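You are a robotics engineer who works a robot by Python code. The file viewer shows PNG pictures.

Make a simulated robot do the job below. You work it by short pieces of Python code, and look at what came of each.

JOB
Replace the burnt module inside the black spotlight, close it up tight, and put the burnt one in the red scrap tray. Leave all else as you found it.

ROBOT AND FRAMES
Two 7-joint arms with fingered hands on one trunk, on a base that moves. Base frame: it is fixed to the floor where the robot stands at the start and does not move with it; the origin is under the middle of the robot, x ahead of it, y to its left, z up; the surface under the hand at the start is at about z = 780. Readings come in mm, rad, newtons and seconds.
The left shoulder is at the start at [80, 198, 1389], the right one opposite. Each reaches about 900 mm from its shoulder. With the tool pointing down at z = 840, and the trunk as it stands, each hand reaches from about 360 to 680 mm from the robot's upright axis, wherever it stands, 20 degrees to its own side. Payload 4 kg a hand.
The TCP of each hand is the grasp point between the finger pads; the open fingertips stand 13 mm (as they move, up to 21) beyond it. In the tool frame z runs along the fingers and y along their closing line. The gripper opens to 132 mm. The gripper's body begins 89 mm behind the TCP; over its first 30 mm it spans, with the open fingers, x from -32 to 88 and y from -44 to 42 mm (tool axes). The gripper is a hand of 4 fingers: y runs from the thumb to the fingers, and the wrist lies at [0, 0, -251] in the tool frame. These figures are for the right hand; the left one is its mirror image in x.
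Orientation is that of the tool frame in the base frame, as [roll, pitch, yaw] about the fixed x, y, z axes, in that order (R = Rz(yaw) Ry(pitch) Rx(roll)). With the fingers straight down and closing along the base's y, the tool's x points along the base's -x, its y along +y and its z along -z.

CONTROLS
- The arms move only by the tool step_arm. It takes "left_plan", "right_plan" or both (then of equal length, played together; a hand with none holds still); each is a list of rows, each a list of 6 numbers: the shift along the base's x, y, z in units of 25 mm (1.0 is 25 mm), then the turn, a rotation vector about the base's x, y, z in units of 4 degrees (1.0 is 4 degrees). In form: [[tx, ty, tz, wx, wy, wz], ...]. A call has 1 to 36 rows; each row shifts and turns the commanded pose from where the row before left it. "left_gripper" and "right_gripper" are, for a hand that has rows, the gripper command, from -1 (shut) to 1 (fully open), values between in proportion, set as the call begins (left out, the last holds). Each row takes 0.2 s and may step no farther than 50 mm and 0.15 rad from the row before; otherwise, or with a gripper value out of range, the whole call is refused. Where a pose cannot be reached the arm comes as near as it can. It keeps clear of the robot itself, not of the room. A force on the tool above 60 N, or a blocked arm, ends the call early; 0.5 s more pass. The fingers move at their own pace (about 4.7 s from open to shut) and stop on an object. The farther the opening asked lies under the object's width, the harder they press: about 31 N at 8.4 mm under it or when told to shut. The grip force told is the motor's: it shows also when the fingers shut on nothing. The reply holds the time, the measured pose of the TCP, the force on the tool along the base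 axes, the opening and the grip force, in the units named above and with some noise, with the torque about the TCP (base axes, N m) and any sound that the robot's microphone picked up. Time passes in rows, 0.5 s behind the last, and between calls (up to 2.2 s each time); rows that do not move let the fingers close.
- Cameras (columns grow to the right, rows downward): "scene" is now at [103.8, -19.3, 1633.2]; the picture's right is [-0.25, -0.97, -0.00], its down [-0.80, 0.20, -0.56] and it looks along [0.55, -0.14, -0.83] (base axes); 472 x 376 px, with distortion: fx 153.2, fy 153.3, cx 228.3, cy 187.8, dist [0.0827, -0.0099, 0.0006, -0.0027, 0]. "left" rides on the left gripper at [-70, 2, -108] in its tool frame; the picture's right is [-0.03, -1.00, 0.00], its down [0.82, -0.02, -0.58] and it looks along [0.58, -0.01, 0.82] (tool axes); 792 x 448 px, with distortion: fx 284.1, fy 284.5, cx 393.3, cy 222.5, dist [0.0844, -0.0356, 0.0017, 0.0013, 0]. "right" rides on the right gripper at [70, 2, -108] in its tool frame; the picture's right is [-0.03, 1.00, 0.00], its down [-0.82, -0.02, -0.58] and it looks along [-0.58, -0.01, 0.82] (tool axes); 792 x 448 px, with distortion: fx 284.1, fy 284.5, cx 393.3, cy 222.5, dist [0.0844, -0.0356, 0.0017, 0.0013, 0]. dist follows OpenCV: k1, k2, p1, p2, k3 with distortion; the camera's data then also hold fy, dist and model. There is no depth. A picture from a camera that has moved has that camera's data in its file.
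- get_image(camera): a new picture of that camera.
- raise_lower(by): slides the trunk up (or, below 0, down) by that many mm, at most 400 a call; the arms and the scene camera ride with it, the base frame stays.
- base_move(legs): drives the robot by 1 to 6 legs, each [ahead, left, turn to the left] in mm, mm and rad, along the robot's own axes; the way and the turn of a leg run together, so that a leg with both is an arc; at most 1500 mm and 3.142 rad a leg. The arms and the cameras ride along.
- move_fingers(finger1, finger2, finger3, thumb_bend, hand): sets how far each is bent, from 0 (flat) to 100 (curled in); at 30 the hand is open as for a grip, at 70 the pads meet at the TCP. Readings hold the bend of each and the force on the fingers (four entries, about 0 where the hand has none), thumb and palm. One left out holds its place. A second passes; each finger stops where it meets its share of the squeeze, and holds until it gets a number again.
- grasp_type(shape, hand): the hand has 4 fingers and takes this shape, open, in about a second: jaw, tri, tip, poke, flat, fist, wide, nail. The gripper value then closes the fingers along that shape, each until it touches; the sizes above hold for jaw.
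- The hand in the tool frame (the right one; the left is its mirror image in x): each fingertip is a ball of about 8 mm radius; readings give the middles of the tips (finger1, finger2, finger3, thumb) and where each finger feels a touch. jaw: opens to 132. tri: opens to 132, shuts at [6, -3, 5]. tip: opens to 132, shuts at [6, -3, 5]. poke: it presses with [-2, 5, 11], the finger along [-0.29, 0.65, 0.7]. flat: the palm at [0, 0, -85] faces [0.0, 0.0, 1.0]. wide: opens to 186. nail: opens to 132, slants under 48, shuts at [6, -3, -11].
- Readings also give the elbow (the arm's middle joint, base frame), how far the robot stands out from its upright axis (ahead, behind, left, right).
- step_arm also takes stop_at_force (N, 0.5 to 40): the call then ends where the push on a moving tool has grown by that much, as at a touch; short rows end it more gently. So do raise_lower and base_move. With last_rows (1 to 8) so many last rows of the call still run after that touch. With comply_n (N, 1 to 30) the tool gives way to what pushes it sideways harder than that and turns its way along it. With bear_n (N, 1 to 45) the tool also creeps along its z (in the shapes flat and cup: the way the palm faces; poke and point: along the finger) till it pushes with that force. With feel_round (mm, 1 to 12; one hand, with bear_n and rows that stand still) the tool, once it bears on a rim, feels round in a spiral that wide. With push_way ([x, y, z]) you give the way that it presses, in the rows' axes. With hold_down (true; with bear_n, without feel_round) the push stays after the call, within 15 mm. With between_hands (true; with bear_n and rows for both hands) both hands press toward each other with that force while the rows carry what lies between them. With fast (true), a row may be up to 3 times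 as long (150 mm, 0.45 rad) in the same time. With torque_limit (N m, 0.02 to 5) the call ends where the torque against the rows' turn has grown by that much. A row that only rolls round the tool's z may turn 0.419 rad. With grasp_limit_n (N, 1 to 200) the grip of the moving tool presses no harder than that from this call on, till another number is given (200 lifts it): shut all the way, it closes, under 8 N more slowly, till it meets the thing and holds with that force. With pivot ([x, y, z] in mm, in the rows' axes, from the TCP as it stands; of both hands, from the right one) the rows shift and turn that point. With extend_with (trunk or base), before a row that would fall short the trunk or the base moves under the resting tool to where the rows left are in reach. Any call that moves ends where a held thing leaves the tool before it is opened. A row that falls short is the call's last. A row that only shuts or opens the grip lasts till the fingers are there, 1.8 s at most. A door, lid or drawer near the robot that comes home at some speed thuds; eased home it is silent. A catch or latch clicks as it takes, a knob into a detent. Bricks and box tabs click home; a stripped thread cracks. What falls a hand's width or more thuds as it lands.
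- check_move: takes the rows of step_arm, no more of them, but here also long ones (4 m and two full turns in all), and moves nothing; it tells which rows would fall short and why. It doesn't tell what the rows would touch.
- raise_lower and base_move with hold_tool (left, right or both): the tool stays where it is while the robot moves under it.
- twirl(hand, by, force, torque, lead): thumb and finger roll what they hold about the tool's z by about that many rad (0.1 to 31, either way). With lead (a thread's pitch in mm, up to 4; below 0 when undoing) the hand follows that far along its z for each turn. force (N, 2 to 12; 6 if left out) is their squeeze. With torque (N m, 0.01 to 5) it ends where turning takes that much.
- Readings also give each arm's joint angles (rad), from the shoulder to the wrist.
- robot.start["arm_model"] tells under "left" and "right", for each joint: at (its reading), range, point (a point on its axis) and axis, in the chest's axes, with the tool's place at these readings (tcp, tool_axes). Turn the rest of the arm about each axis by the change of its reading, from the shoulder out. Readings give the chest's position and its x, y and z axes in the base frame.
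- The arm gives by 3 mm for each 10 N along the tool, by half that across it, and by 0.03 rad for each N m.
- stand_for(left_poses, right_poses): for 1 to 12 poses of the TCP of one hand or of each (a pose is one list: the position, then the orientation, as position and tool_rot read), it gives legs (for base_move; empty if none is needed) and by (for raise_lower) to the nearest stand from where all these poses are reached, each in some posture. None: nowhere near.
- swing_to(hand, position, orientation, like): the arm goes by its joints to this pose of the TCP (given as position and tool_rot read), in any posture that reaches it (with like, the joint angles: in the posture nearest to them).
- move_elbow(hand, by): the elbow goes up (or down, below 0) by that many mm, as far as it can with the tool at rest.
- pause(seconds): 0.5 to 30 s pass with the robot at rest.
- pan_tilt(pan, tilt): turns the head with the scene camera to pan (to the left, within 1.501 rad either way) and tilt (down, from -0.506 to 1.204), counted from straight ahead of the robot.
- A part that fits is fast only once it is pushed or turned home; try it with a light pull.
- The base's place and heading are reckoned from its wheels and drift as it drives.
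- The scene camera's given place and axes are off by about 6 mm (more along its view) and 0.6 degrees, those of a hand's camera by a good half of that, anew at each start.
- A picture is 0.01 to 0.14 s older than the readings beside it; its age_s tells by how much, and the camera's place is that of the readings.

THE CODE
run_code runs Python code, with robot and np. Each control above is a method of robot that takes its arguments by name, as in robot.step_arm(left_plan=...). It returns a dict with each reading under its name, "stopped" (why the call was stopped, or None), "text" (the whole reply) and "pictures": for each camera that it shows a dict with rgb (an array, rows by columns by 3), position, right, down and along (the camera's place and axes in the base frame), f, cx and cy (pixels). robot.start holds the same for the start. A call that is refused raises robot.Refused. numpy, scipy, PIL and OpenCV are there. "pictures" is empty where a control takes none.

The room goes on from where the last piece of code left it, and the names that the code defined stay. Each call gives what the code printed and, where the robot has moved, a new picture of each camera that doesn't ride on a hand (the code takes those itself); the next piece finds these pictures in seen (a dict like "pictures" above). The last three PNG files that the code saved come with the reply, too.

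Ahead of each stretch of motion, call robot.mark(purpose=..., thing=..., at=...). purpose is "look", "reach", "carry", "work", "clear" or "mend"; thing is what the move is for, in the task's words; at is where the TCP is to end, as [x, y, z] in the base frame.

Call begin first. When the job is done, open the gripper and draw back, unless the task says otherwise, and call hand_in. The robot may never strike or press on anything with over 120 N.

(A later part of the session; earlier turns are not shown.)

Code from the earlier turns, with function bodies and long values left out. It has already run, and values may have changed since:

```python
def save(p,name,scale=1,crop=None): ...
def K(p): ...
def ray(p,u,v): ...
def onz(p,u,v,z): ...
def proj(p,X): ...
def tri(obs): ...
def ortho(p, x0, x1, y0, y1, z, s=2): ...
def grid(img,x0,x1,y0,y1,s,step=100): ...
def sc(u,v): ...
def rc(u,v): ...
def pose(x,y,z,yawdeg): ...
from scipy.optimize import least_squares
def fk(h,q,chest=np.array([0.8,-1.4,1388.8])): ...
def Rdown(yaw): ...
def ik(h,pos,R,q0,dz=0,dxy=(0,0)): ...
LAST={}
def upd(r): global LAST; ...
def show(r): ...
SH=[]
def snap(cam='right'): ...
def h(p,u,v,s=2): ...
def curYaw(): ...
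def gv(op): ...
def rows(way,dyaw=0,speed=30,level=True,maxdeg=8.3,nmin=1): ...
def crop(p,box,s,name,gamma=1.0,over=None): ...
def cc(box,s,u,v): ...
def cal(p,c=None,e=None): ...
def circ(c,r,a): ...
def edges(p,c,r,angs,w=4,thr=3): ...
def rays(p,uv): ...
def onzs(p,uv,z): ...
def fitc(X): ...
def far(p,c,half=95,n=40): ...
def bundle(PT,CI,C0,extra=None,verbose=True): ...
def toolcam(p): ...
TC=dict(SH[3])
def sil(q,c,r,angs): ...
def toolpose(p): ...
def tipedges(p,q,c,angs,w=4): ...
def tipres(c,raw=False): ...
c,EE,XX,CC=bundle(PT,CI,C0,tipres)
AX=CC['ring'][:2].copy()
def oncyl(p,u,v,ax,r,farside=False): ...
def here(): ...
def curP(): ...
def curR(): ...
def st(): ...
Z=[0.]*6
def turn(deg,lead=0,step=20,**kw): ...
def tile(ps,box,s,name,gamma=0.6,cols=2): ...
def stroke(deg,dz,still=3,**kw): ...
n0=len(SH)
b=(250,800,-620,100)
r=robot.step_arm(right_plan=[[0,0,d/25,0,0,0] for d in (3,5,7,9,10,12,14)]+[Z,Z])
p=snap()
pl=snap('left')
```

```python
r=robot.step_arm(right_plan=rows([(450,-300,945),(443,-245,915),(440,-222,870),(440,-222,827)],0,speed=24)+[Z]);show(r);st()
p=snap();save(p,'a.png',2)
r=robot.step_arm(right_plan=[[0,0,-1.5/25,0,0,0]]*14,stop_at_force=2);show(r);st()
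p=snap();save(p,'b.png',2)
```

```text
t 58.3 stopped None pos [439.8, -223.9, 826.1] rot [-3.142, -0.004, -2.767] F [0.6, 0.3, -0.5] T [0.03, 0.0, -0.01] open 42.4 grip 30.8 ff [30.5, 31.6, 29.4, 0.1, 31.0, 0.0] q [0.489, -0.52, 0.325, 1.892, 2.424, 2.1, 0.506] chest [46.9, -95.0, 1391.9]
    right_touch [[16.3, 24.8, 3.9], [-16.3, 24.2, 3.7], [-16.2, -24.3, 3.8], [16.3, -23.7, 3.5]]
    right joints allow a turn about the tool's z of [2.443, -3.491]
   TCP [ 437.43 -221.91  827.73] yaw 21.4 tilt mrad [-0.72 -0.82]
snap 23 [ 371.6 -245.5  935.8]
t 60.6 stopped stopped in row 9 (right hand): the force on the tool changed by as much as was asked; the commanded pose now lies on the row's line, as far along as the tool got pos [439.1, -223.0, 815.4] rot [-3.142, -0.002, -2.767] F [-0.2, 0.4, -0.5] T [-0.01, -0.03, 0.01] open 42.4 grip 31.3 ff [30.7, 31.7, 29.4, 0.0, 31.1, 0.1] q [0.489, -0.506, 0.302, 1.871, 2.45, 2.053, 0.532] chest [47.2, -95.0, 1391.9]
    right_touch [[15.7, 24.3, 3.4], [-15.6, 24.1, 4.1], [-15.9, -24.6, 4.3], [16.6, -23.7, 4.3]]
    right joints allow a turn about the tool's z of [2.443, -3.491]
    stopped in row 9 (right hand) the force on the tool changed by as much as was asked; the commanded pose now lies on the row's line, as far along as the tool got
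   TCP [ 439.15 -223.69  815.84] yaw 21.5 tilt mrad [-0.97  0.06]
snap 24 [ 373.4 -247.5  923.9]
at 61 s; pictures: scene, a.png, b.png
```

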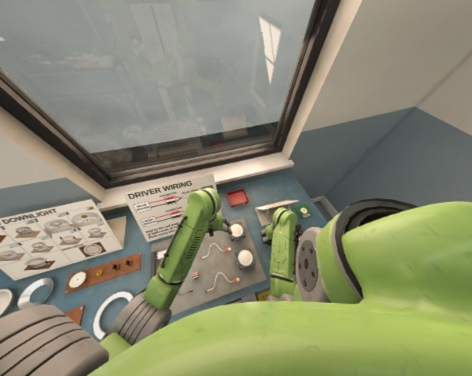

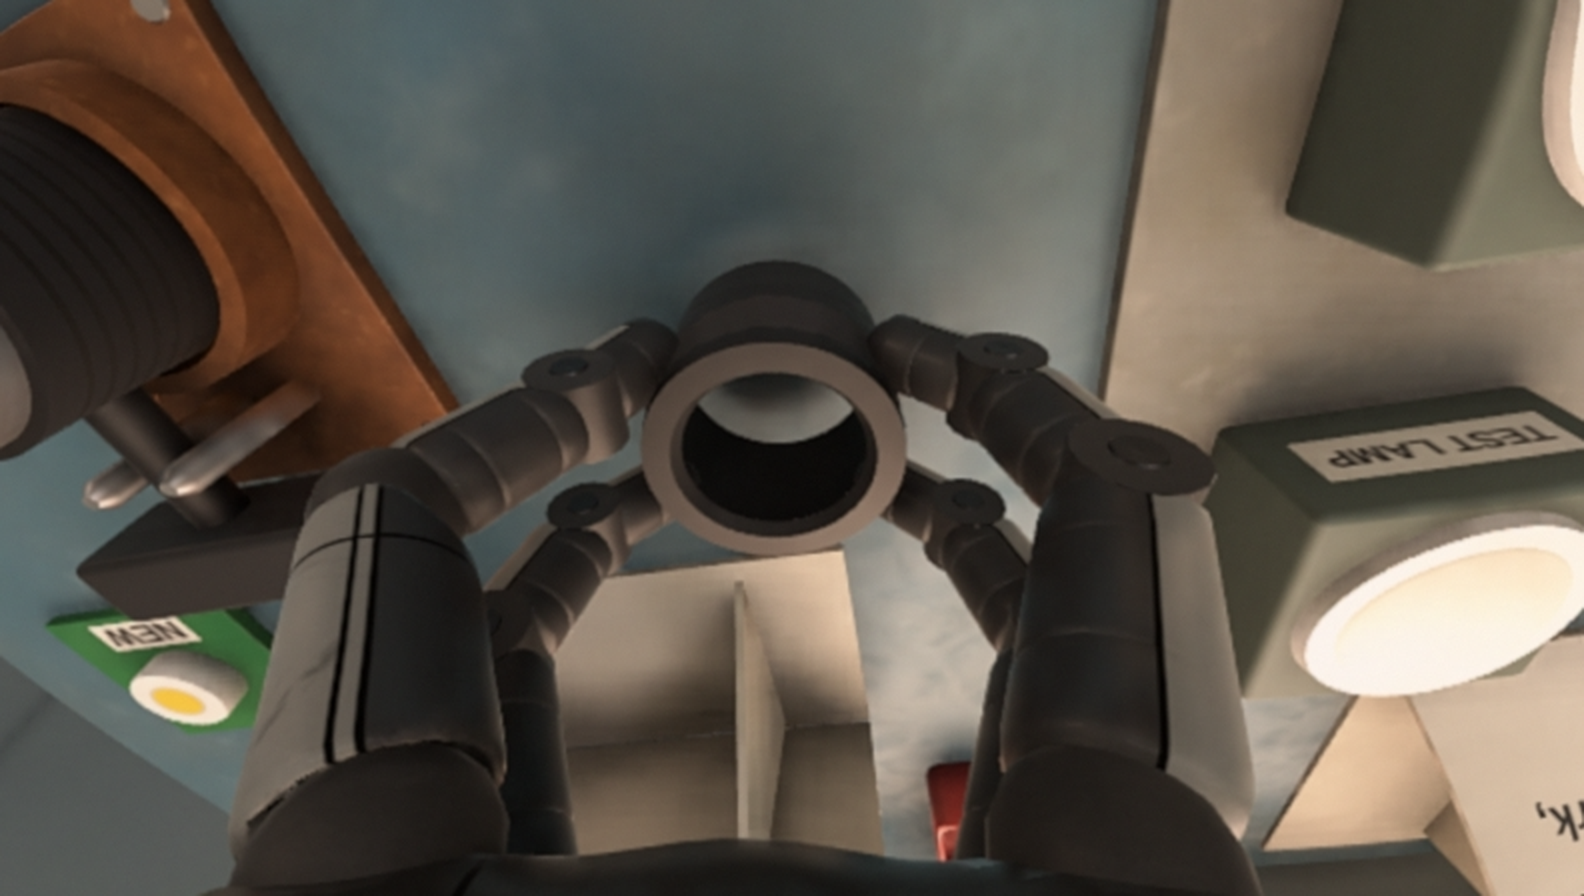

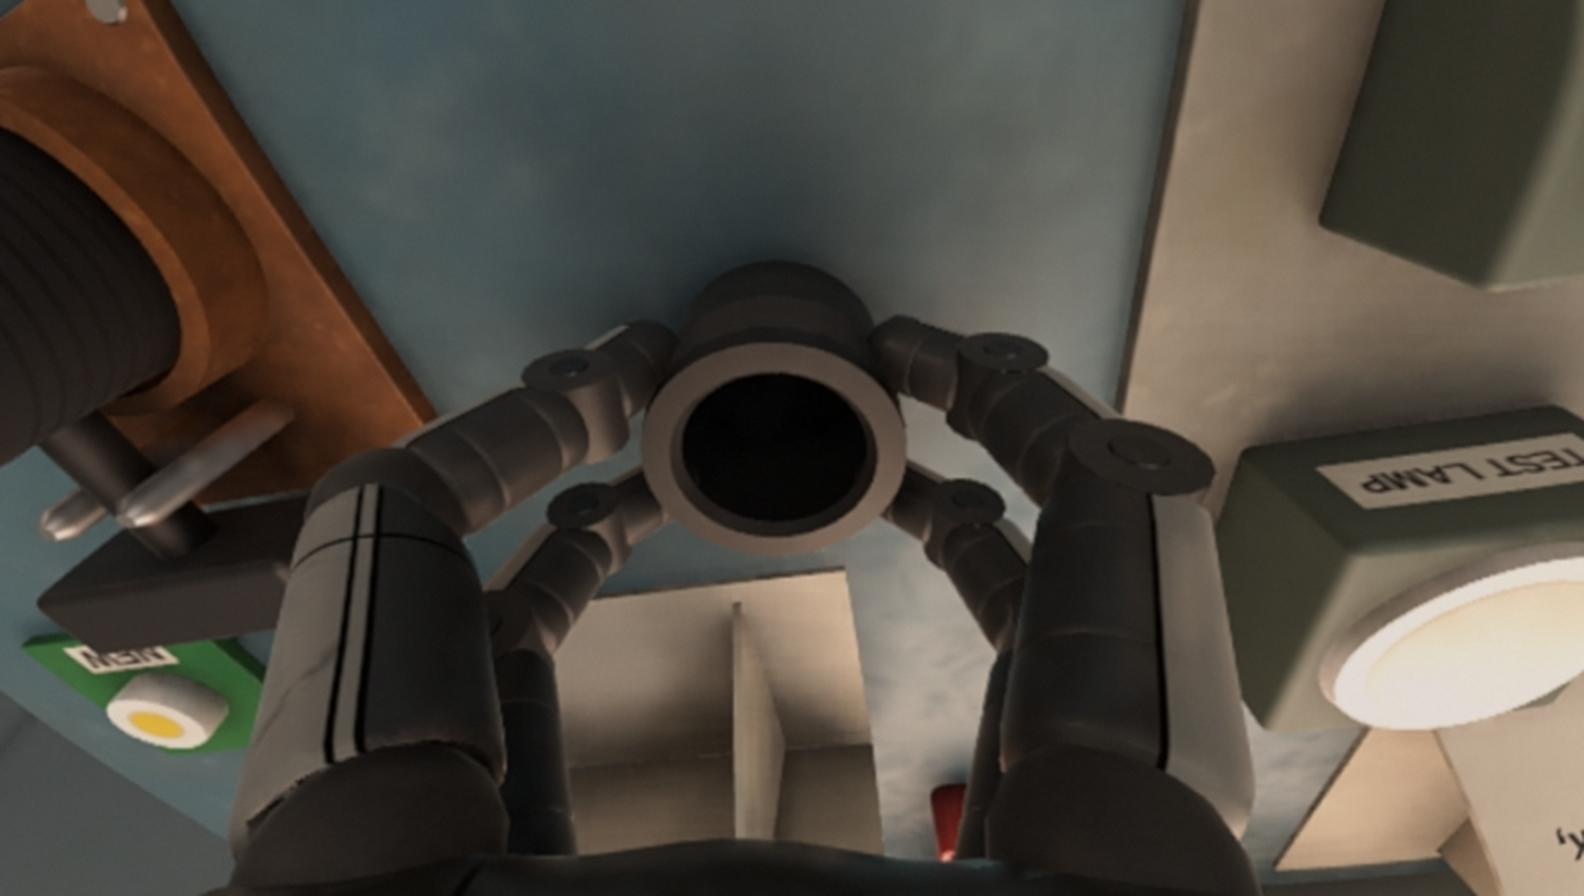

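```python
BARREL=np.array([439.1,-223.3,815.5])
robot.mark(purpose='clear',thing='front barrel',at=[439,-223,850])
r=robot.step_arm(right_plan=[Z,Z,Z,[0,0,.2,0,0,0],[0,0,.5,0,0,0],[0,0,.7,0,0,0]],right_gripper=gv(72));show(r);st()
p=snap();save(p,'a.png',1.5)
robot.mark(purpose='reach',thing='reflector in the spotlight',at=[459.5,-379.4,882])
r=robot.step_arm(right_plan=rows([(441,-235,895),(448,-290,918)],-81,speed=24)+[Z]);show(r);st()
p=snap();save(p,'b.png',2);crop(p,(320,170,480,330),7,'c.png',0.8)
```

```text
t 63.4 stopped None pos [439.1, -223.0, 850.0] rot [3.141, -0.003, -2.769] F [-0.2, 0.3, 0.7] T [-0.01, 0.0, 0.03] open 71.8 grip 0.1 ff [0.0, 0.0, 0.0, 0.0, 0.0, 0.0] q [0.489, -0.55, 0.382, 1.934, 2.358, 2.21, 0.44] chest [46.9, -95.0, 1391.9]
    right joints allow a turn about the tool's z of [2.618, -3.491]
   TCP [ 438.8  -221.04  851.55] yaw 21.5 tilt mrad [-0.52 -0.61]
snap 25 [ 373.  -244.8  959.6]
t 66.1 stopped None pos [449.5, -291.9, 917.1] rot [3.138, -0.001, 2.105] F [0.6, -0.3, -0.2] T [-0.02, 0.02, -0.01] open 71.8 grip 0.1 ff [0.1, 0.0, 0.0, 0.0, 0.0, 0.0] q [0.78, -0.503, 0.478, 2.019, 2.044, 2.646, 1.241] chest [47.1, -95.1, 1391.9]
    right joints allow a turn about the tool's z of [1.92, -1.745]
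   TCP [ 448.13 -290.97  916.97] yaw -59.3 tilt mrad [1.77 3.08]
snap 26 [ 413.9 -230.1 1025.1]
at 66 s; pictures: scene, a.png, b.png, c.png
```

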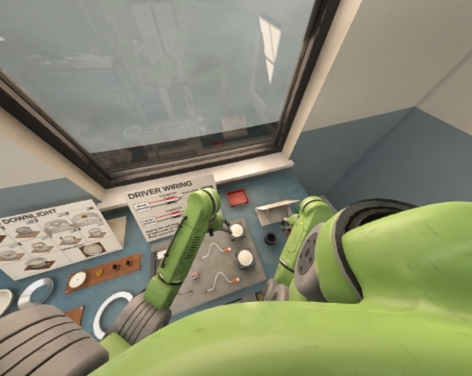

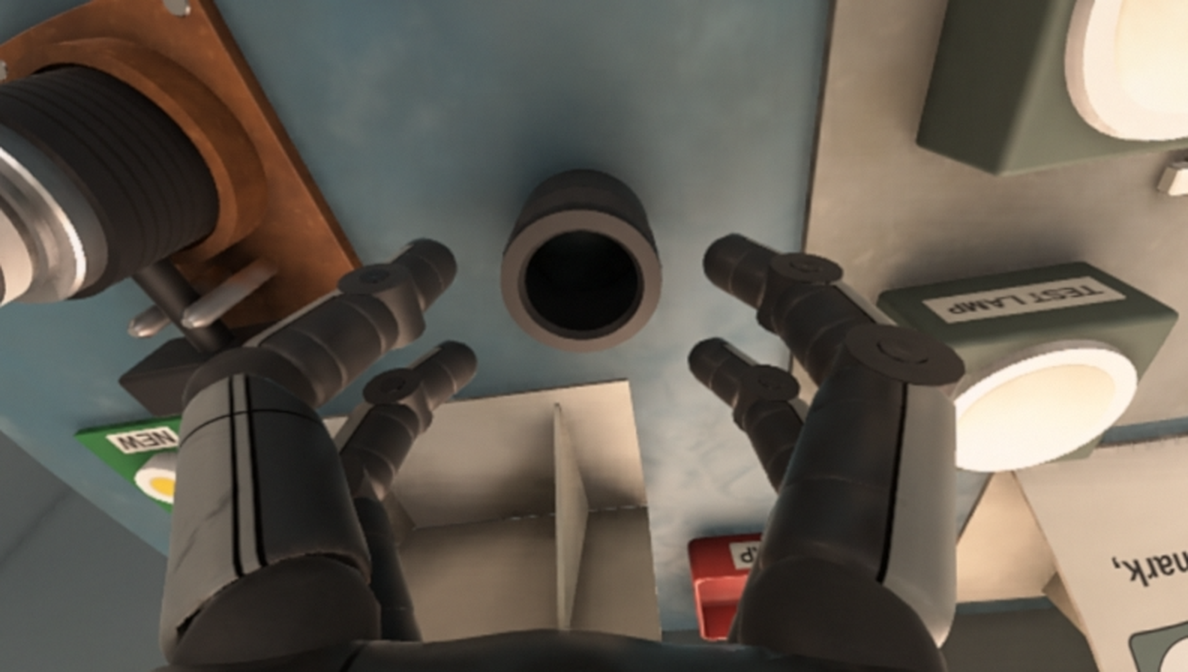

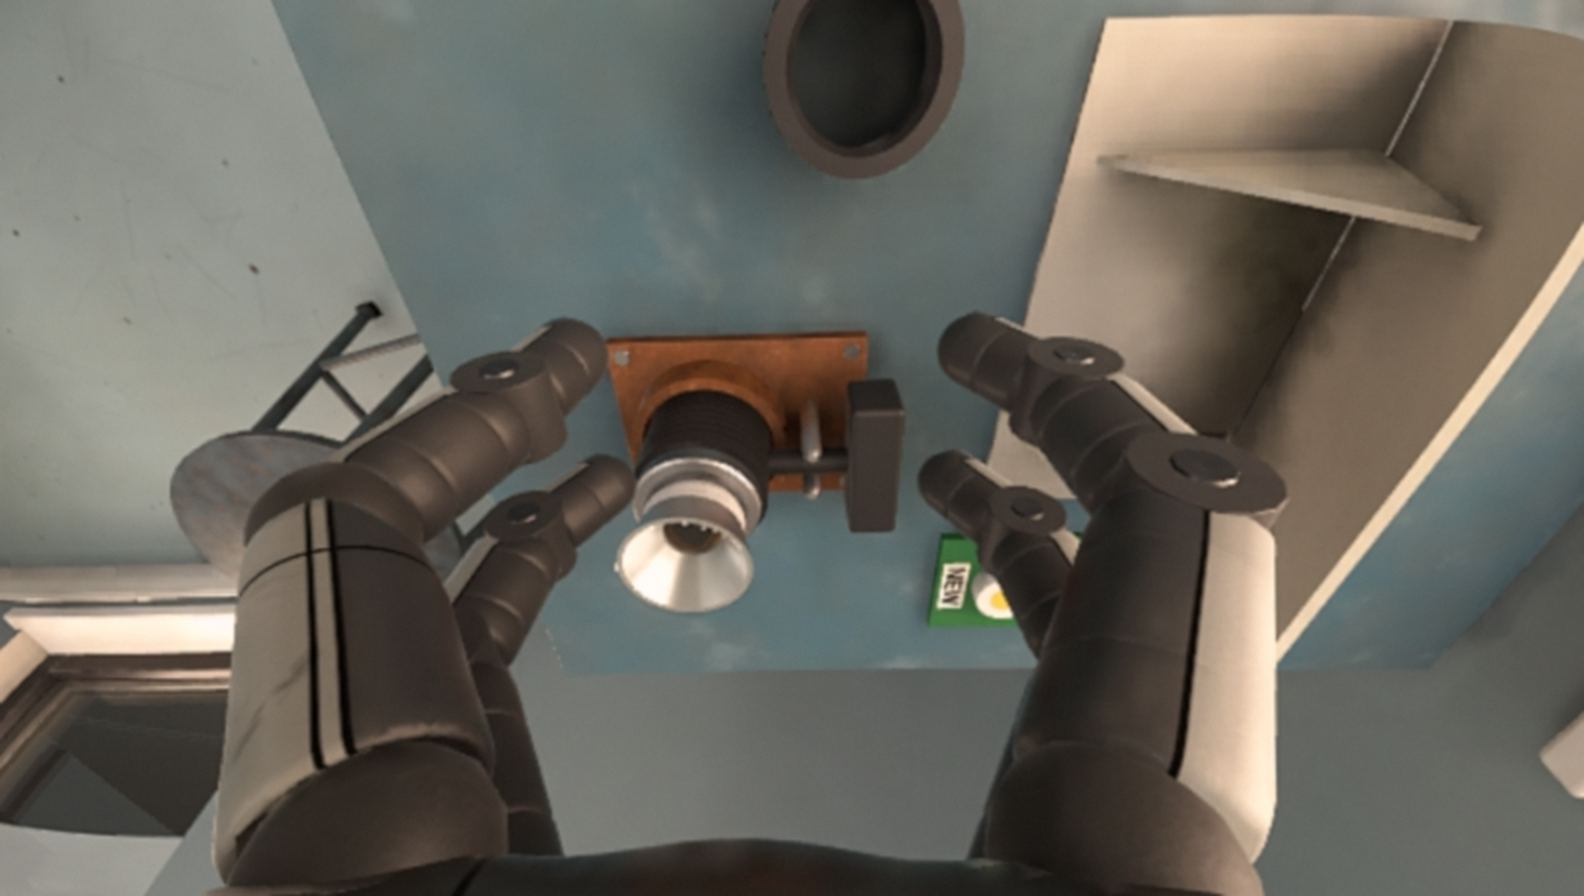

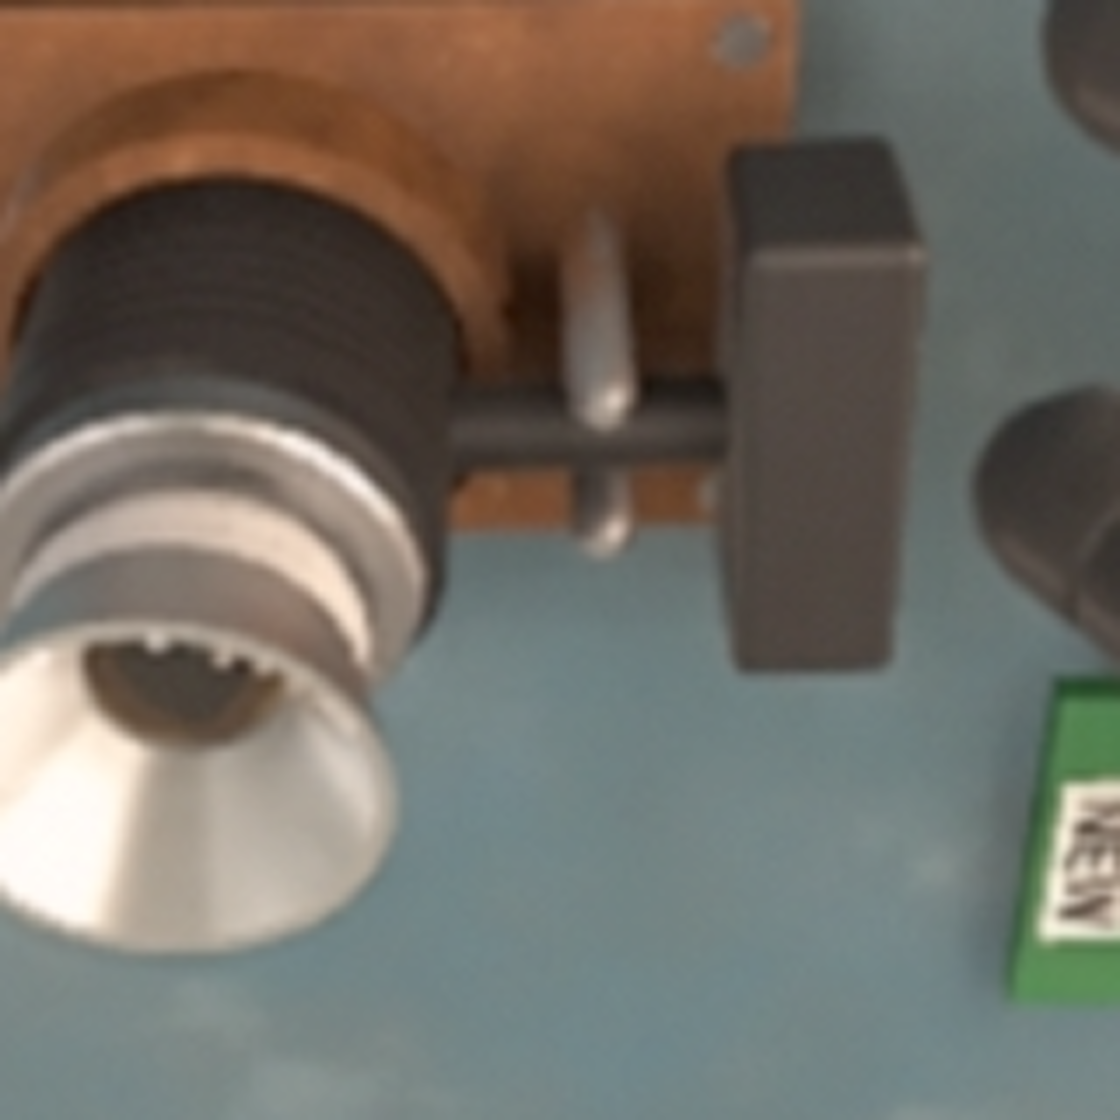

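```python
def avg(n=6,cam='right'):
    ps=[robot.get_image(camera=cam)['pictures'][cam] for _ in range(n)]
    return np.mean([p['rgb'] for p in ps],0).round().astype(np.uint8)
SH[26]['rgb']=avg(8)
BX=(298,215,398,315)
crop(SH[26],BX,12,'a.png',1.0)
crop(SH[25],(0,60,130,230),7,'b.png',1.0)
pl=snap('left');pl['rgb']=avg(6,'left');crop(pl,(730,165,792,255),12,'c.png',1.0)
```

```text
snap 27 [ 387.8   86.3 1122.5]
at 66 s; pictures: a.png, b.png, c.png
```

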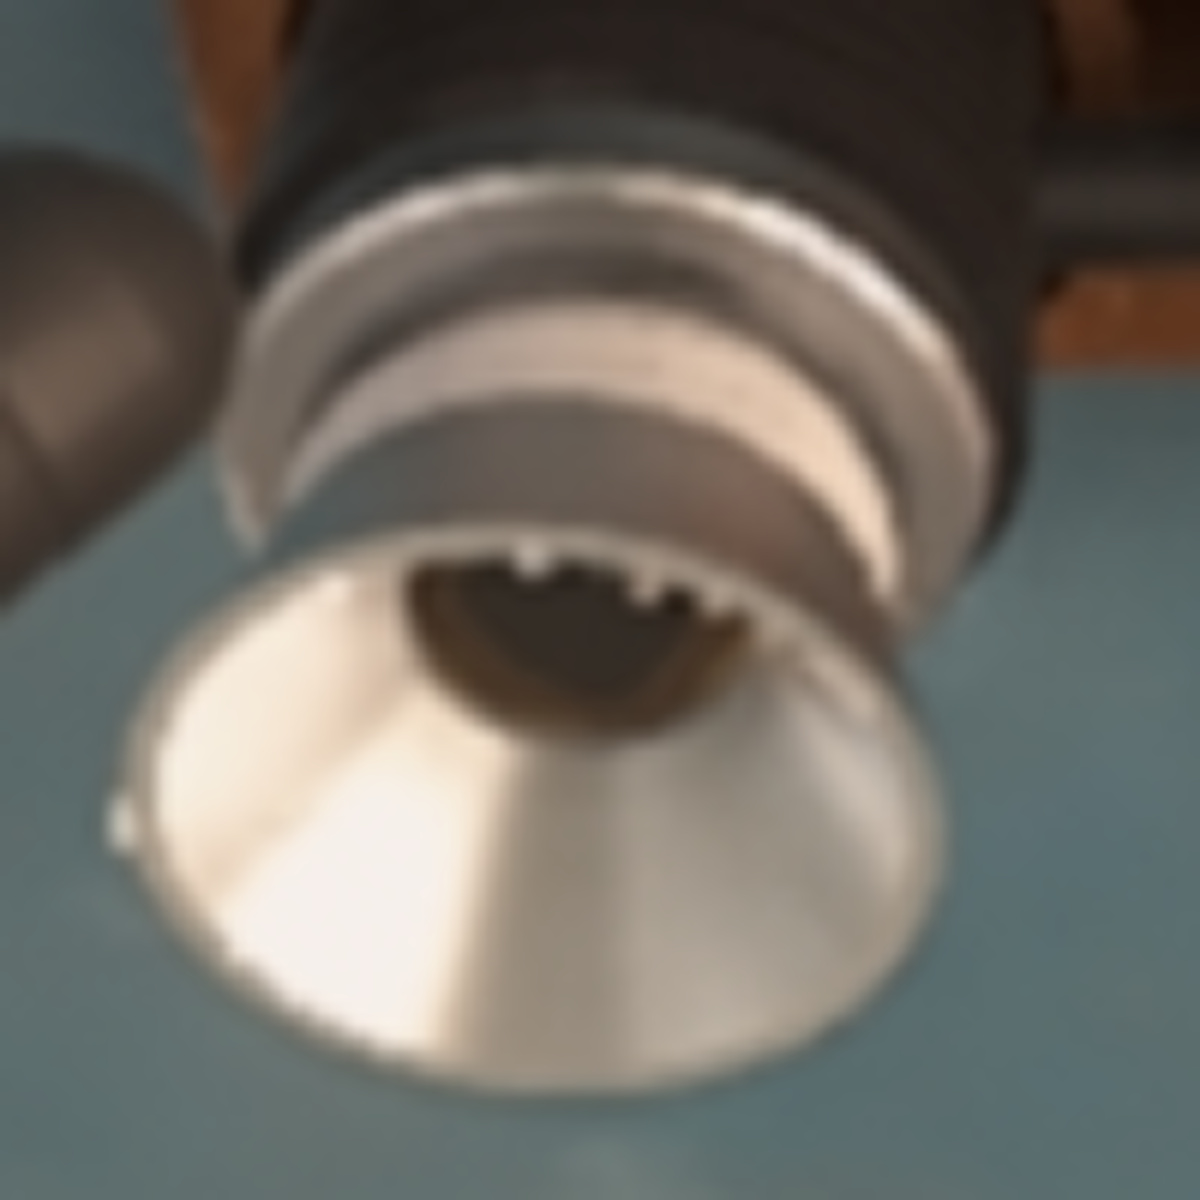

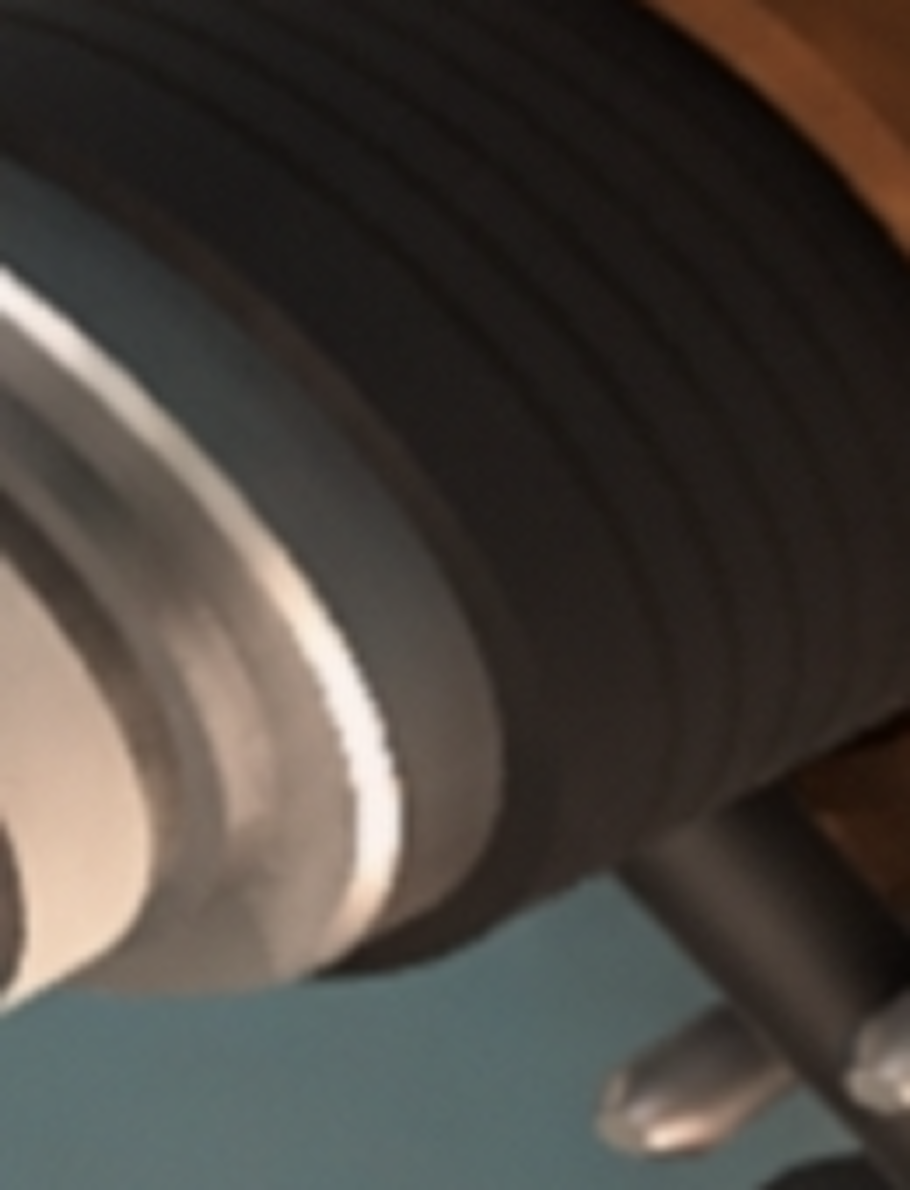

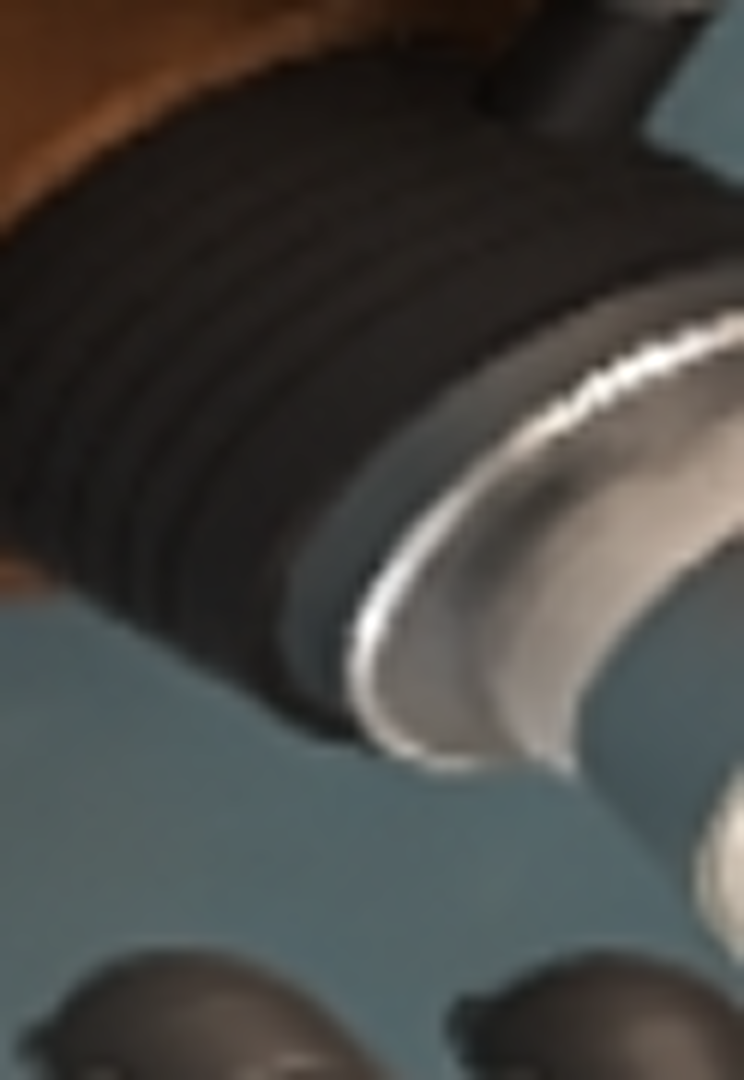

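```python
q=cal(SH[26])
def coax(q,uv,ax,z0=860):
    s=least_squares(lambda v:np.linalg.norm(onzs(q,uv,v[0])[:,:2]-ax,axis=1)-v[1],[z0,20]);return s.x,np.abs(s.fun).max()
arcs=dict(top=[(122,780),(945,830),(560,1103),(540,522),(250,1000),(830,1020),(250,590),(830,640)],
 skirt=[(275,535),(350,450),(450,405),(560,392),(700,420),(800,490),(870,590)],
 modbase=[(282,490),(350,395),(460,325),(600,298),(750,335),(850,440),(900,560)],
 thread=[(218,430),(250,320),(400,205),(600,168),(800,210),(930,330),(998,460),(960,590)],
 shoulder=[(400,150),(600,105),(800,150)])
for k,a in arcs.items():
    uv=[cc(BX,12,*x) for x in a];v,e=coax(q,uv,AX);print(k,v,e,'free',fitc(onzs(q,uv,v[0])))
print('skirt if r=22.5',oncyl(q,*cc(BX,12,560,392),AX,22.5),'mod if r=18',oncyl(q,*cc(BX,12,600,298),AX,18))
print(proj(q,XX['sA']),proj(q,XX['sB']),cc((320,170),7,741,41))
```

```text
top [882.22  24.64] 0.6037564966292948 free [ 459.64 -379.23   24.55]
skirt [864.85  19.61] 0.48489355516194976 free [ 459.39 -379.24   19.54]
modbase [856.54  20.07] 0.9863902557815436 free [ 459.95 -379.41   20.28]
thread [850.24  26.17] 0.7367635382307505 free [ 459.94 -379.18   26.13]
shoulder [840.52  24.17] 0.2448191647371729 free [ 460.83 -380.88   25.95]
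skirt if r=22.5 [ 449.94 -358.96  868.  ] mod if r=18 [ 452.28 -362.84  853.43]
[[310.15 178.58]] [[425.93 176.19]] (425.42857142857144, 175.42857142857142)
at 66 s; pictures: none, as the robot has not moved
```

```python
def curP(): return (here()[0]+np.array([0.5,-0.3,-0.9])+np.array(LAST['right_position']))/2
def intool(p):
    q=cal(TC);q['rgb']=p['rgb'];return q
r=robot.step_arm(right_plan=rows([(457,-360,912),(459.6,-379.3,902)],0,speed=20)+[Z],right_gripper=gv(56));show(r);st()
p=snap();save(p,'a.png',2)
q=cal(p);c_=[459.6,-379.3,882]
e=edges(q,c_,24.6,np.radians(np.arange(0,360,6)),w=3);v=fitc(onzs(q,e,882));print('reflector',v,'rel',v[:2]-toolpose(p)[0][:2])
crop(p,(320,110,460,250),8,'b.png',0.9,[(e,(255,0,0))])
```

```text
t 67.6 stopped None pos [459.5, -379.8, 903.0] rot [3.14, -0.004, 2.108] F [-0.2, -0.1, 1.0] T [-0.02, 0.01, 0.01] open 55.6 grip 0.1 ff [0.1, 0.0, 0.1, 0.0, 0.0, 0.0] q [1.068, -0.372, 0.473, 1.857, 2.114, 2.562, 1.021] chest [47.3, -95.5, 1391.9]
    right joints allow a turn about the tool's z of [2.094, -4.363]
   TCP [ 457.06 -378.76  902.69] yaw -59.2 tilt mrad [2.04 4.52]
snap 28 [ 422.7 -318.1 1010.9]
reflector [ 459.16 -379.32   24.48] rel [ 2.1  -0.57]
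at 68 s; pictures: scene, a.png, b.png
```

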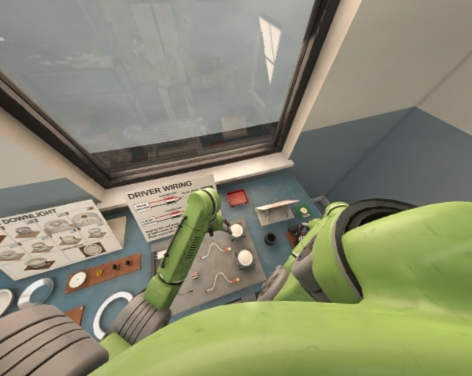

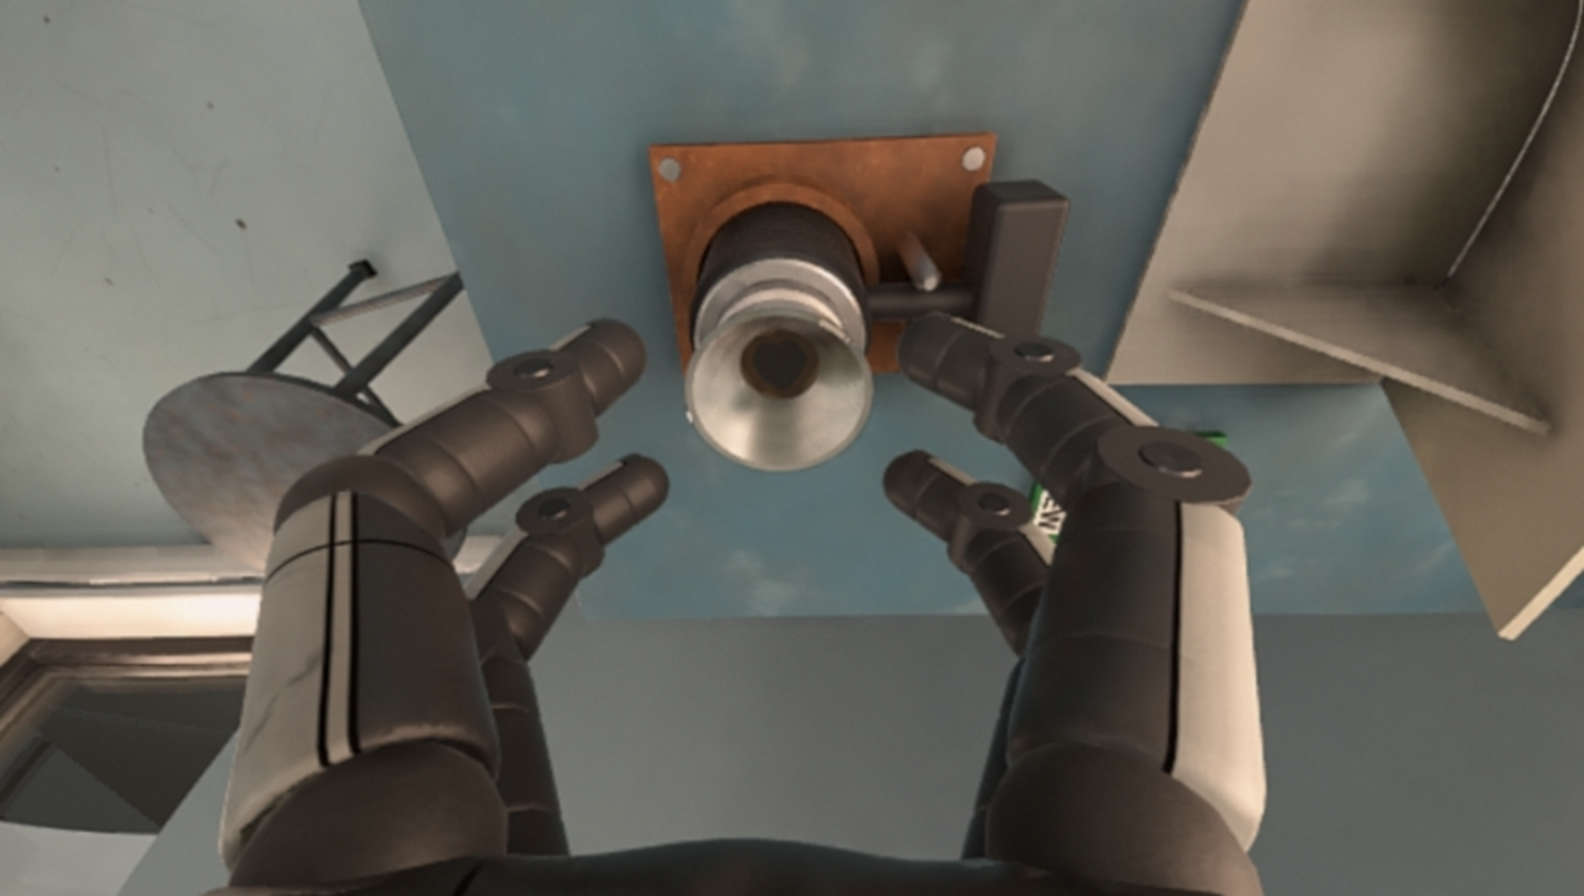

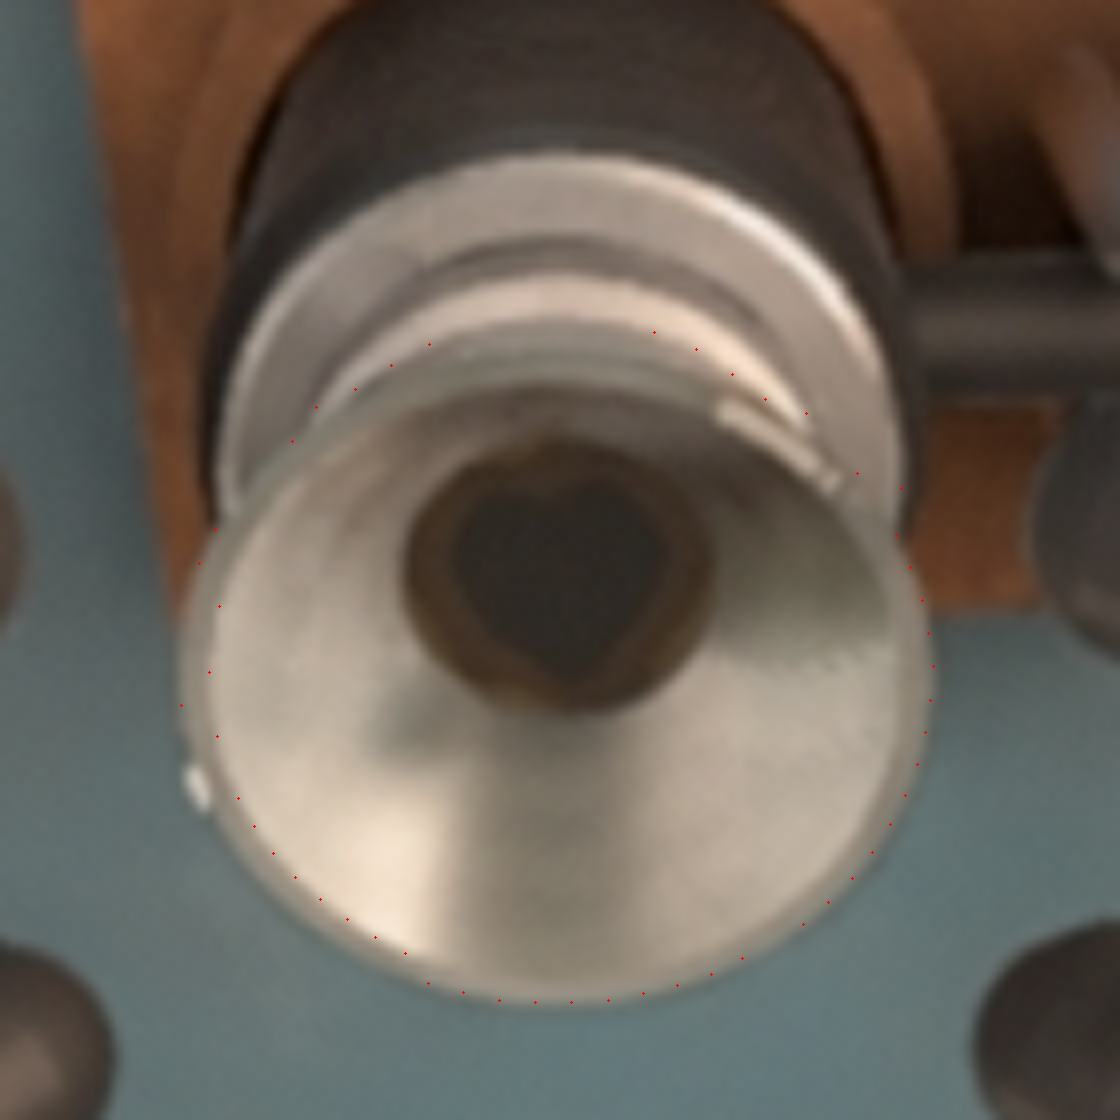

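```python
def fit3(q,uv,r=None,z0=0,free_r=False):
    def f(v):
        X=onzs(q,uv,v[2]);return np.hypot(X[:,0]-v[0],X[:,1]-v[1])-r
    X=onzs(q,uv,z0);v0=fitc(X)
    s=least_squares(f,[v0[0],v0[1],z0],loss='soft_l1',f_scale=.2);return s.x,np.sqrt((s.fun**2).mean())
for i in (6,9,13,17,19,21,23):
    q=intool(SH[i]);e=edges(q,[0,0,-9.5],28.5,np.radians(np.linspace(80,280,50)),w=4)
    print(i,fit3(q,e,28.5,-9),np.mean(SH[i]['last']['right_fingertips'],0))
p=SH[28];q=intool(p);BX=(320,110,460,250)
uv=[cc(BX,8,*x) for x in [(178,690),(935,670),(560,1010),(560,352),(290,918),(830,905),(205,555),(908,555)]]
for z in (19,20,21,22): print(z,fitc(onzs(q,uv,z)))
uv=[cc(BX,8,*x) for x in [(403,570),(716,565),(560,716),(560,435),(450,670),(670,670)]]
for z in (37,39,41): print(z,fitc(onzs(q,uv,z)))
uv=[cc(BX,8,*x) for x in [(218,470),(905,490),(560,150),(300,262),(820,260)]]
for z in (50,52,54): print(z,fitc(onzs(q,uv,z)))
```

```text
6 (array([  0.92,   0.25, -10.47]), np.float64(0.253364631078479)) [0.62 0.53 3.98]
9 (array([  0.78,   0.4 , -10.39]), np.float64(0.310893290070152)) [0.17 0.7  3.9 ]
13 (array([ 0.37,  0.65, -9.75]), np.float64(0.16737109747926818)) [0.27 0.78 4.03]
17 (array([ 1.19,  0.7 , -9.26]), np.float64(0.19976203494017117)) [0.27 0.8  4.2 ]
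19 (array([ -0.07,   0.18, -10.15]), np.float64(0.15892077179838307)) [0.53 0.5  4.4 ]
21 (array([ -0.19,   0.41, -10.44]), np.float64(0.2745498772854254)) [0.53 0.43 4.03]
23 (array([ -0.24,   0.34, -10.52]), np.float64(0.4345197284658256)) [0.53 0.43 4.03]
19 [-1.64  1.07 24.49]
20 [-2.23  1.04 24.68]
21 [-2.83  1.01 24.87]
22 [-3.43  0.98 25.07]
37 [-1.37  1.11 11.07]
39 [-2.41  1.06 11.22]
41 [-3.46  1.01 11.37]
50 [-1.24  1.18 25.91]
52 [-2.2   1.13 26.24]
54 [-3.15  1.09 26.57]
at 68 s; pictures: none, as the robot has not moved
```

```python
def rel(d,dyaw=0,n=1): return [[d[0]/25/n,d[1]/25/n,d[2]/25/n,0,0,dyaw/4/n]]*n
r=robot.step_arm(right_plan=rel((1.3,-0.9,-22),n=3)+[Z]);show(r);st()
p=snap();BX=(310,125,470,285);crop(p,BX,7,'a.png',0.9)
```

```text
t 68.5 stopped None pos [459.7, -380.6, 880.2] rot [3.14, -0.004, 2.108] F [-0.4, 0.3, 0.8] T [0.0, 0.01, 0.0] open 55.6 grip 0.1 ff [0.0, 0.0, 0.1, 0.0, 0.0, 0.0] q [1.068, -0.333, 0.386, 1.848, 2.206, 2.442, 1.114] chest [47.2, -95.3, 1391.9]
    right joints allow a turn about the tool's z of [1.92, -4.363]
   TCP [ 459.24 -380.32  880.77] yaw -59.2 tilt mrad [0.57 2.4 ]
snap 29 [ 425.1 -319.4  988.9]
at 68 s; pictures: scene, a.png
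```

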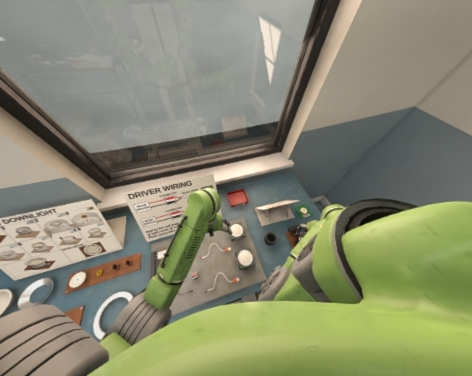

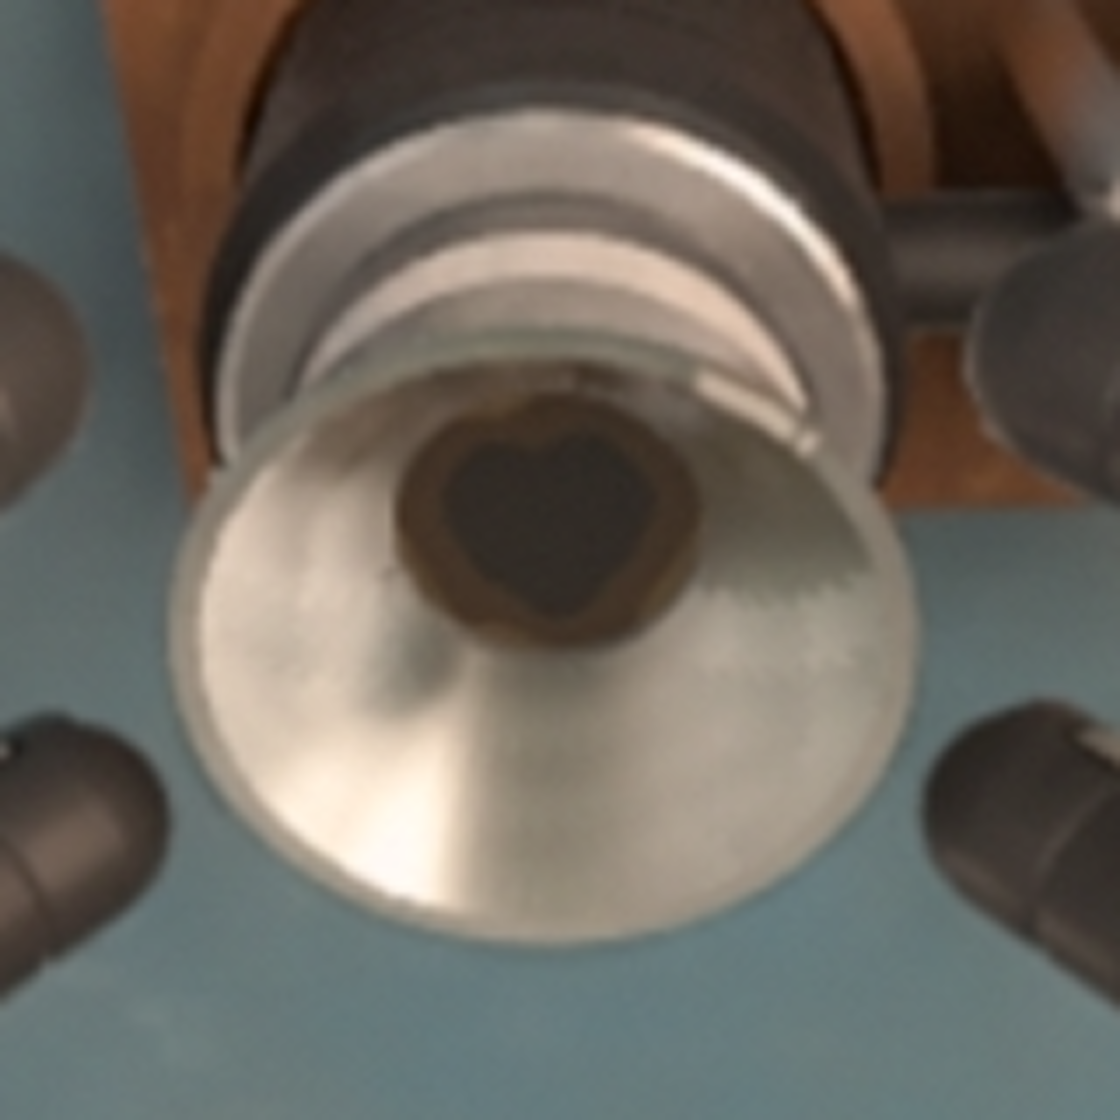

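```python
q=intool(p)
uv=[cc(BX,7,*x) for x in [(168,630),(920,630),(545,948),(545,328),(280,855),(810,852),(210,490),(880,490)]]
for z in (-4,-3,-2,-1): print(z,fitc(onzs(q,uv,z)))
uv=[cc(BX,7,*x) for x in [(395,515),(702,515),(548,651),(548,392)]]
for z in (14,16,18): print(z,fitc(onzs(q,uv,z)))
uv=[cc(BX,7,*x) for x in [(217,410),(887,410),(552,107),(300,215),(800,205)]]
for z in (28,30,32): print(z,fitc(onzs(q,uv,z)))
print(LAST['right_fingertips'])
```

```text
-4 [ 0.88  0.65 23.96]
-3 [ 0.17  0.61 24.19]
-2 [-0.53  0.57 24.42]
-1 [-1.24  0.53 24.64]
14 [ 0.7   0.63 10.86]
16 [-0.5   0.56 11.04]
18 [-1.71  0.5  11.22]
28 [ 0.37  0.79 25.7 ]
30 [-0.72  0.73 26.08]
32 [-1.8   0.67 26.45]
[[18.3, 35.2, 5.4], [-17.1, 35.4, 4.6], [-18.4, -35.1, 5.3], [18.2, -34.8, 4.9]]
at 68 s; pictures: none, as the robot has not moved
```

```python
r=robot.step_arm(right_plan=[Z]*7,right_gripper=-1,grasp_limit_n=8);show(r);st();print(r['right_fingertips'])
p=snap();crop(p,BX,6,'a.png',0.9)
```

```text
t 71.4 stopped None pos [459.8, -380.6, 880.4] rot [3.14, -0.002, 2.108] F [-0.2, -0.9, 0.3] T [0.04, 0.02, -0.02] open 29.6 grip 5.4 ff [4.3, 4.2, 4.2, 0.1, 4.1, 0.0] q [1.068, -0.333, 0.386, 1.85, 2.206, 2.442, 1.114] chest [47.3, -95.3, 1391.9]
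    left_mean force [-0.06, -0.02, -0.19]
    right_mean force [0.0, 0.02, 0.02]
    right_touch [[13.5, 17.8, 3.1], [-13.9, 18.8, 2.8], [-14.6, -18.5, 2.8], [14.8, -17.5, 2.0]]
    right joints allow a turn about the tool's z of [1.92, -4.363]
   TCP [ 459.33 -380.36  881.02] yaw -59.2 tilt mrad [1.49 2.08]
[[18.0, 20.6, 4.9], [-17.3, 22.0, 4.8], [-18.5, -21.6, 5.2], [19.1, -20.4, 5.3]]
snap 30 [ 425.1 -319.4  989.1]
at 71 s; pictures: scene, a.png
```

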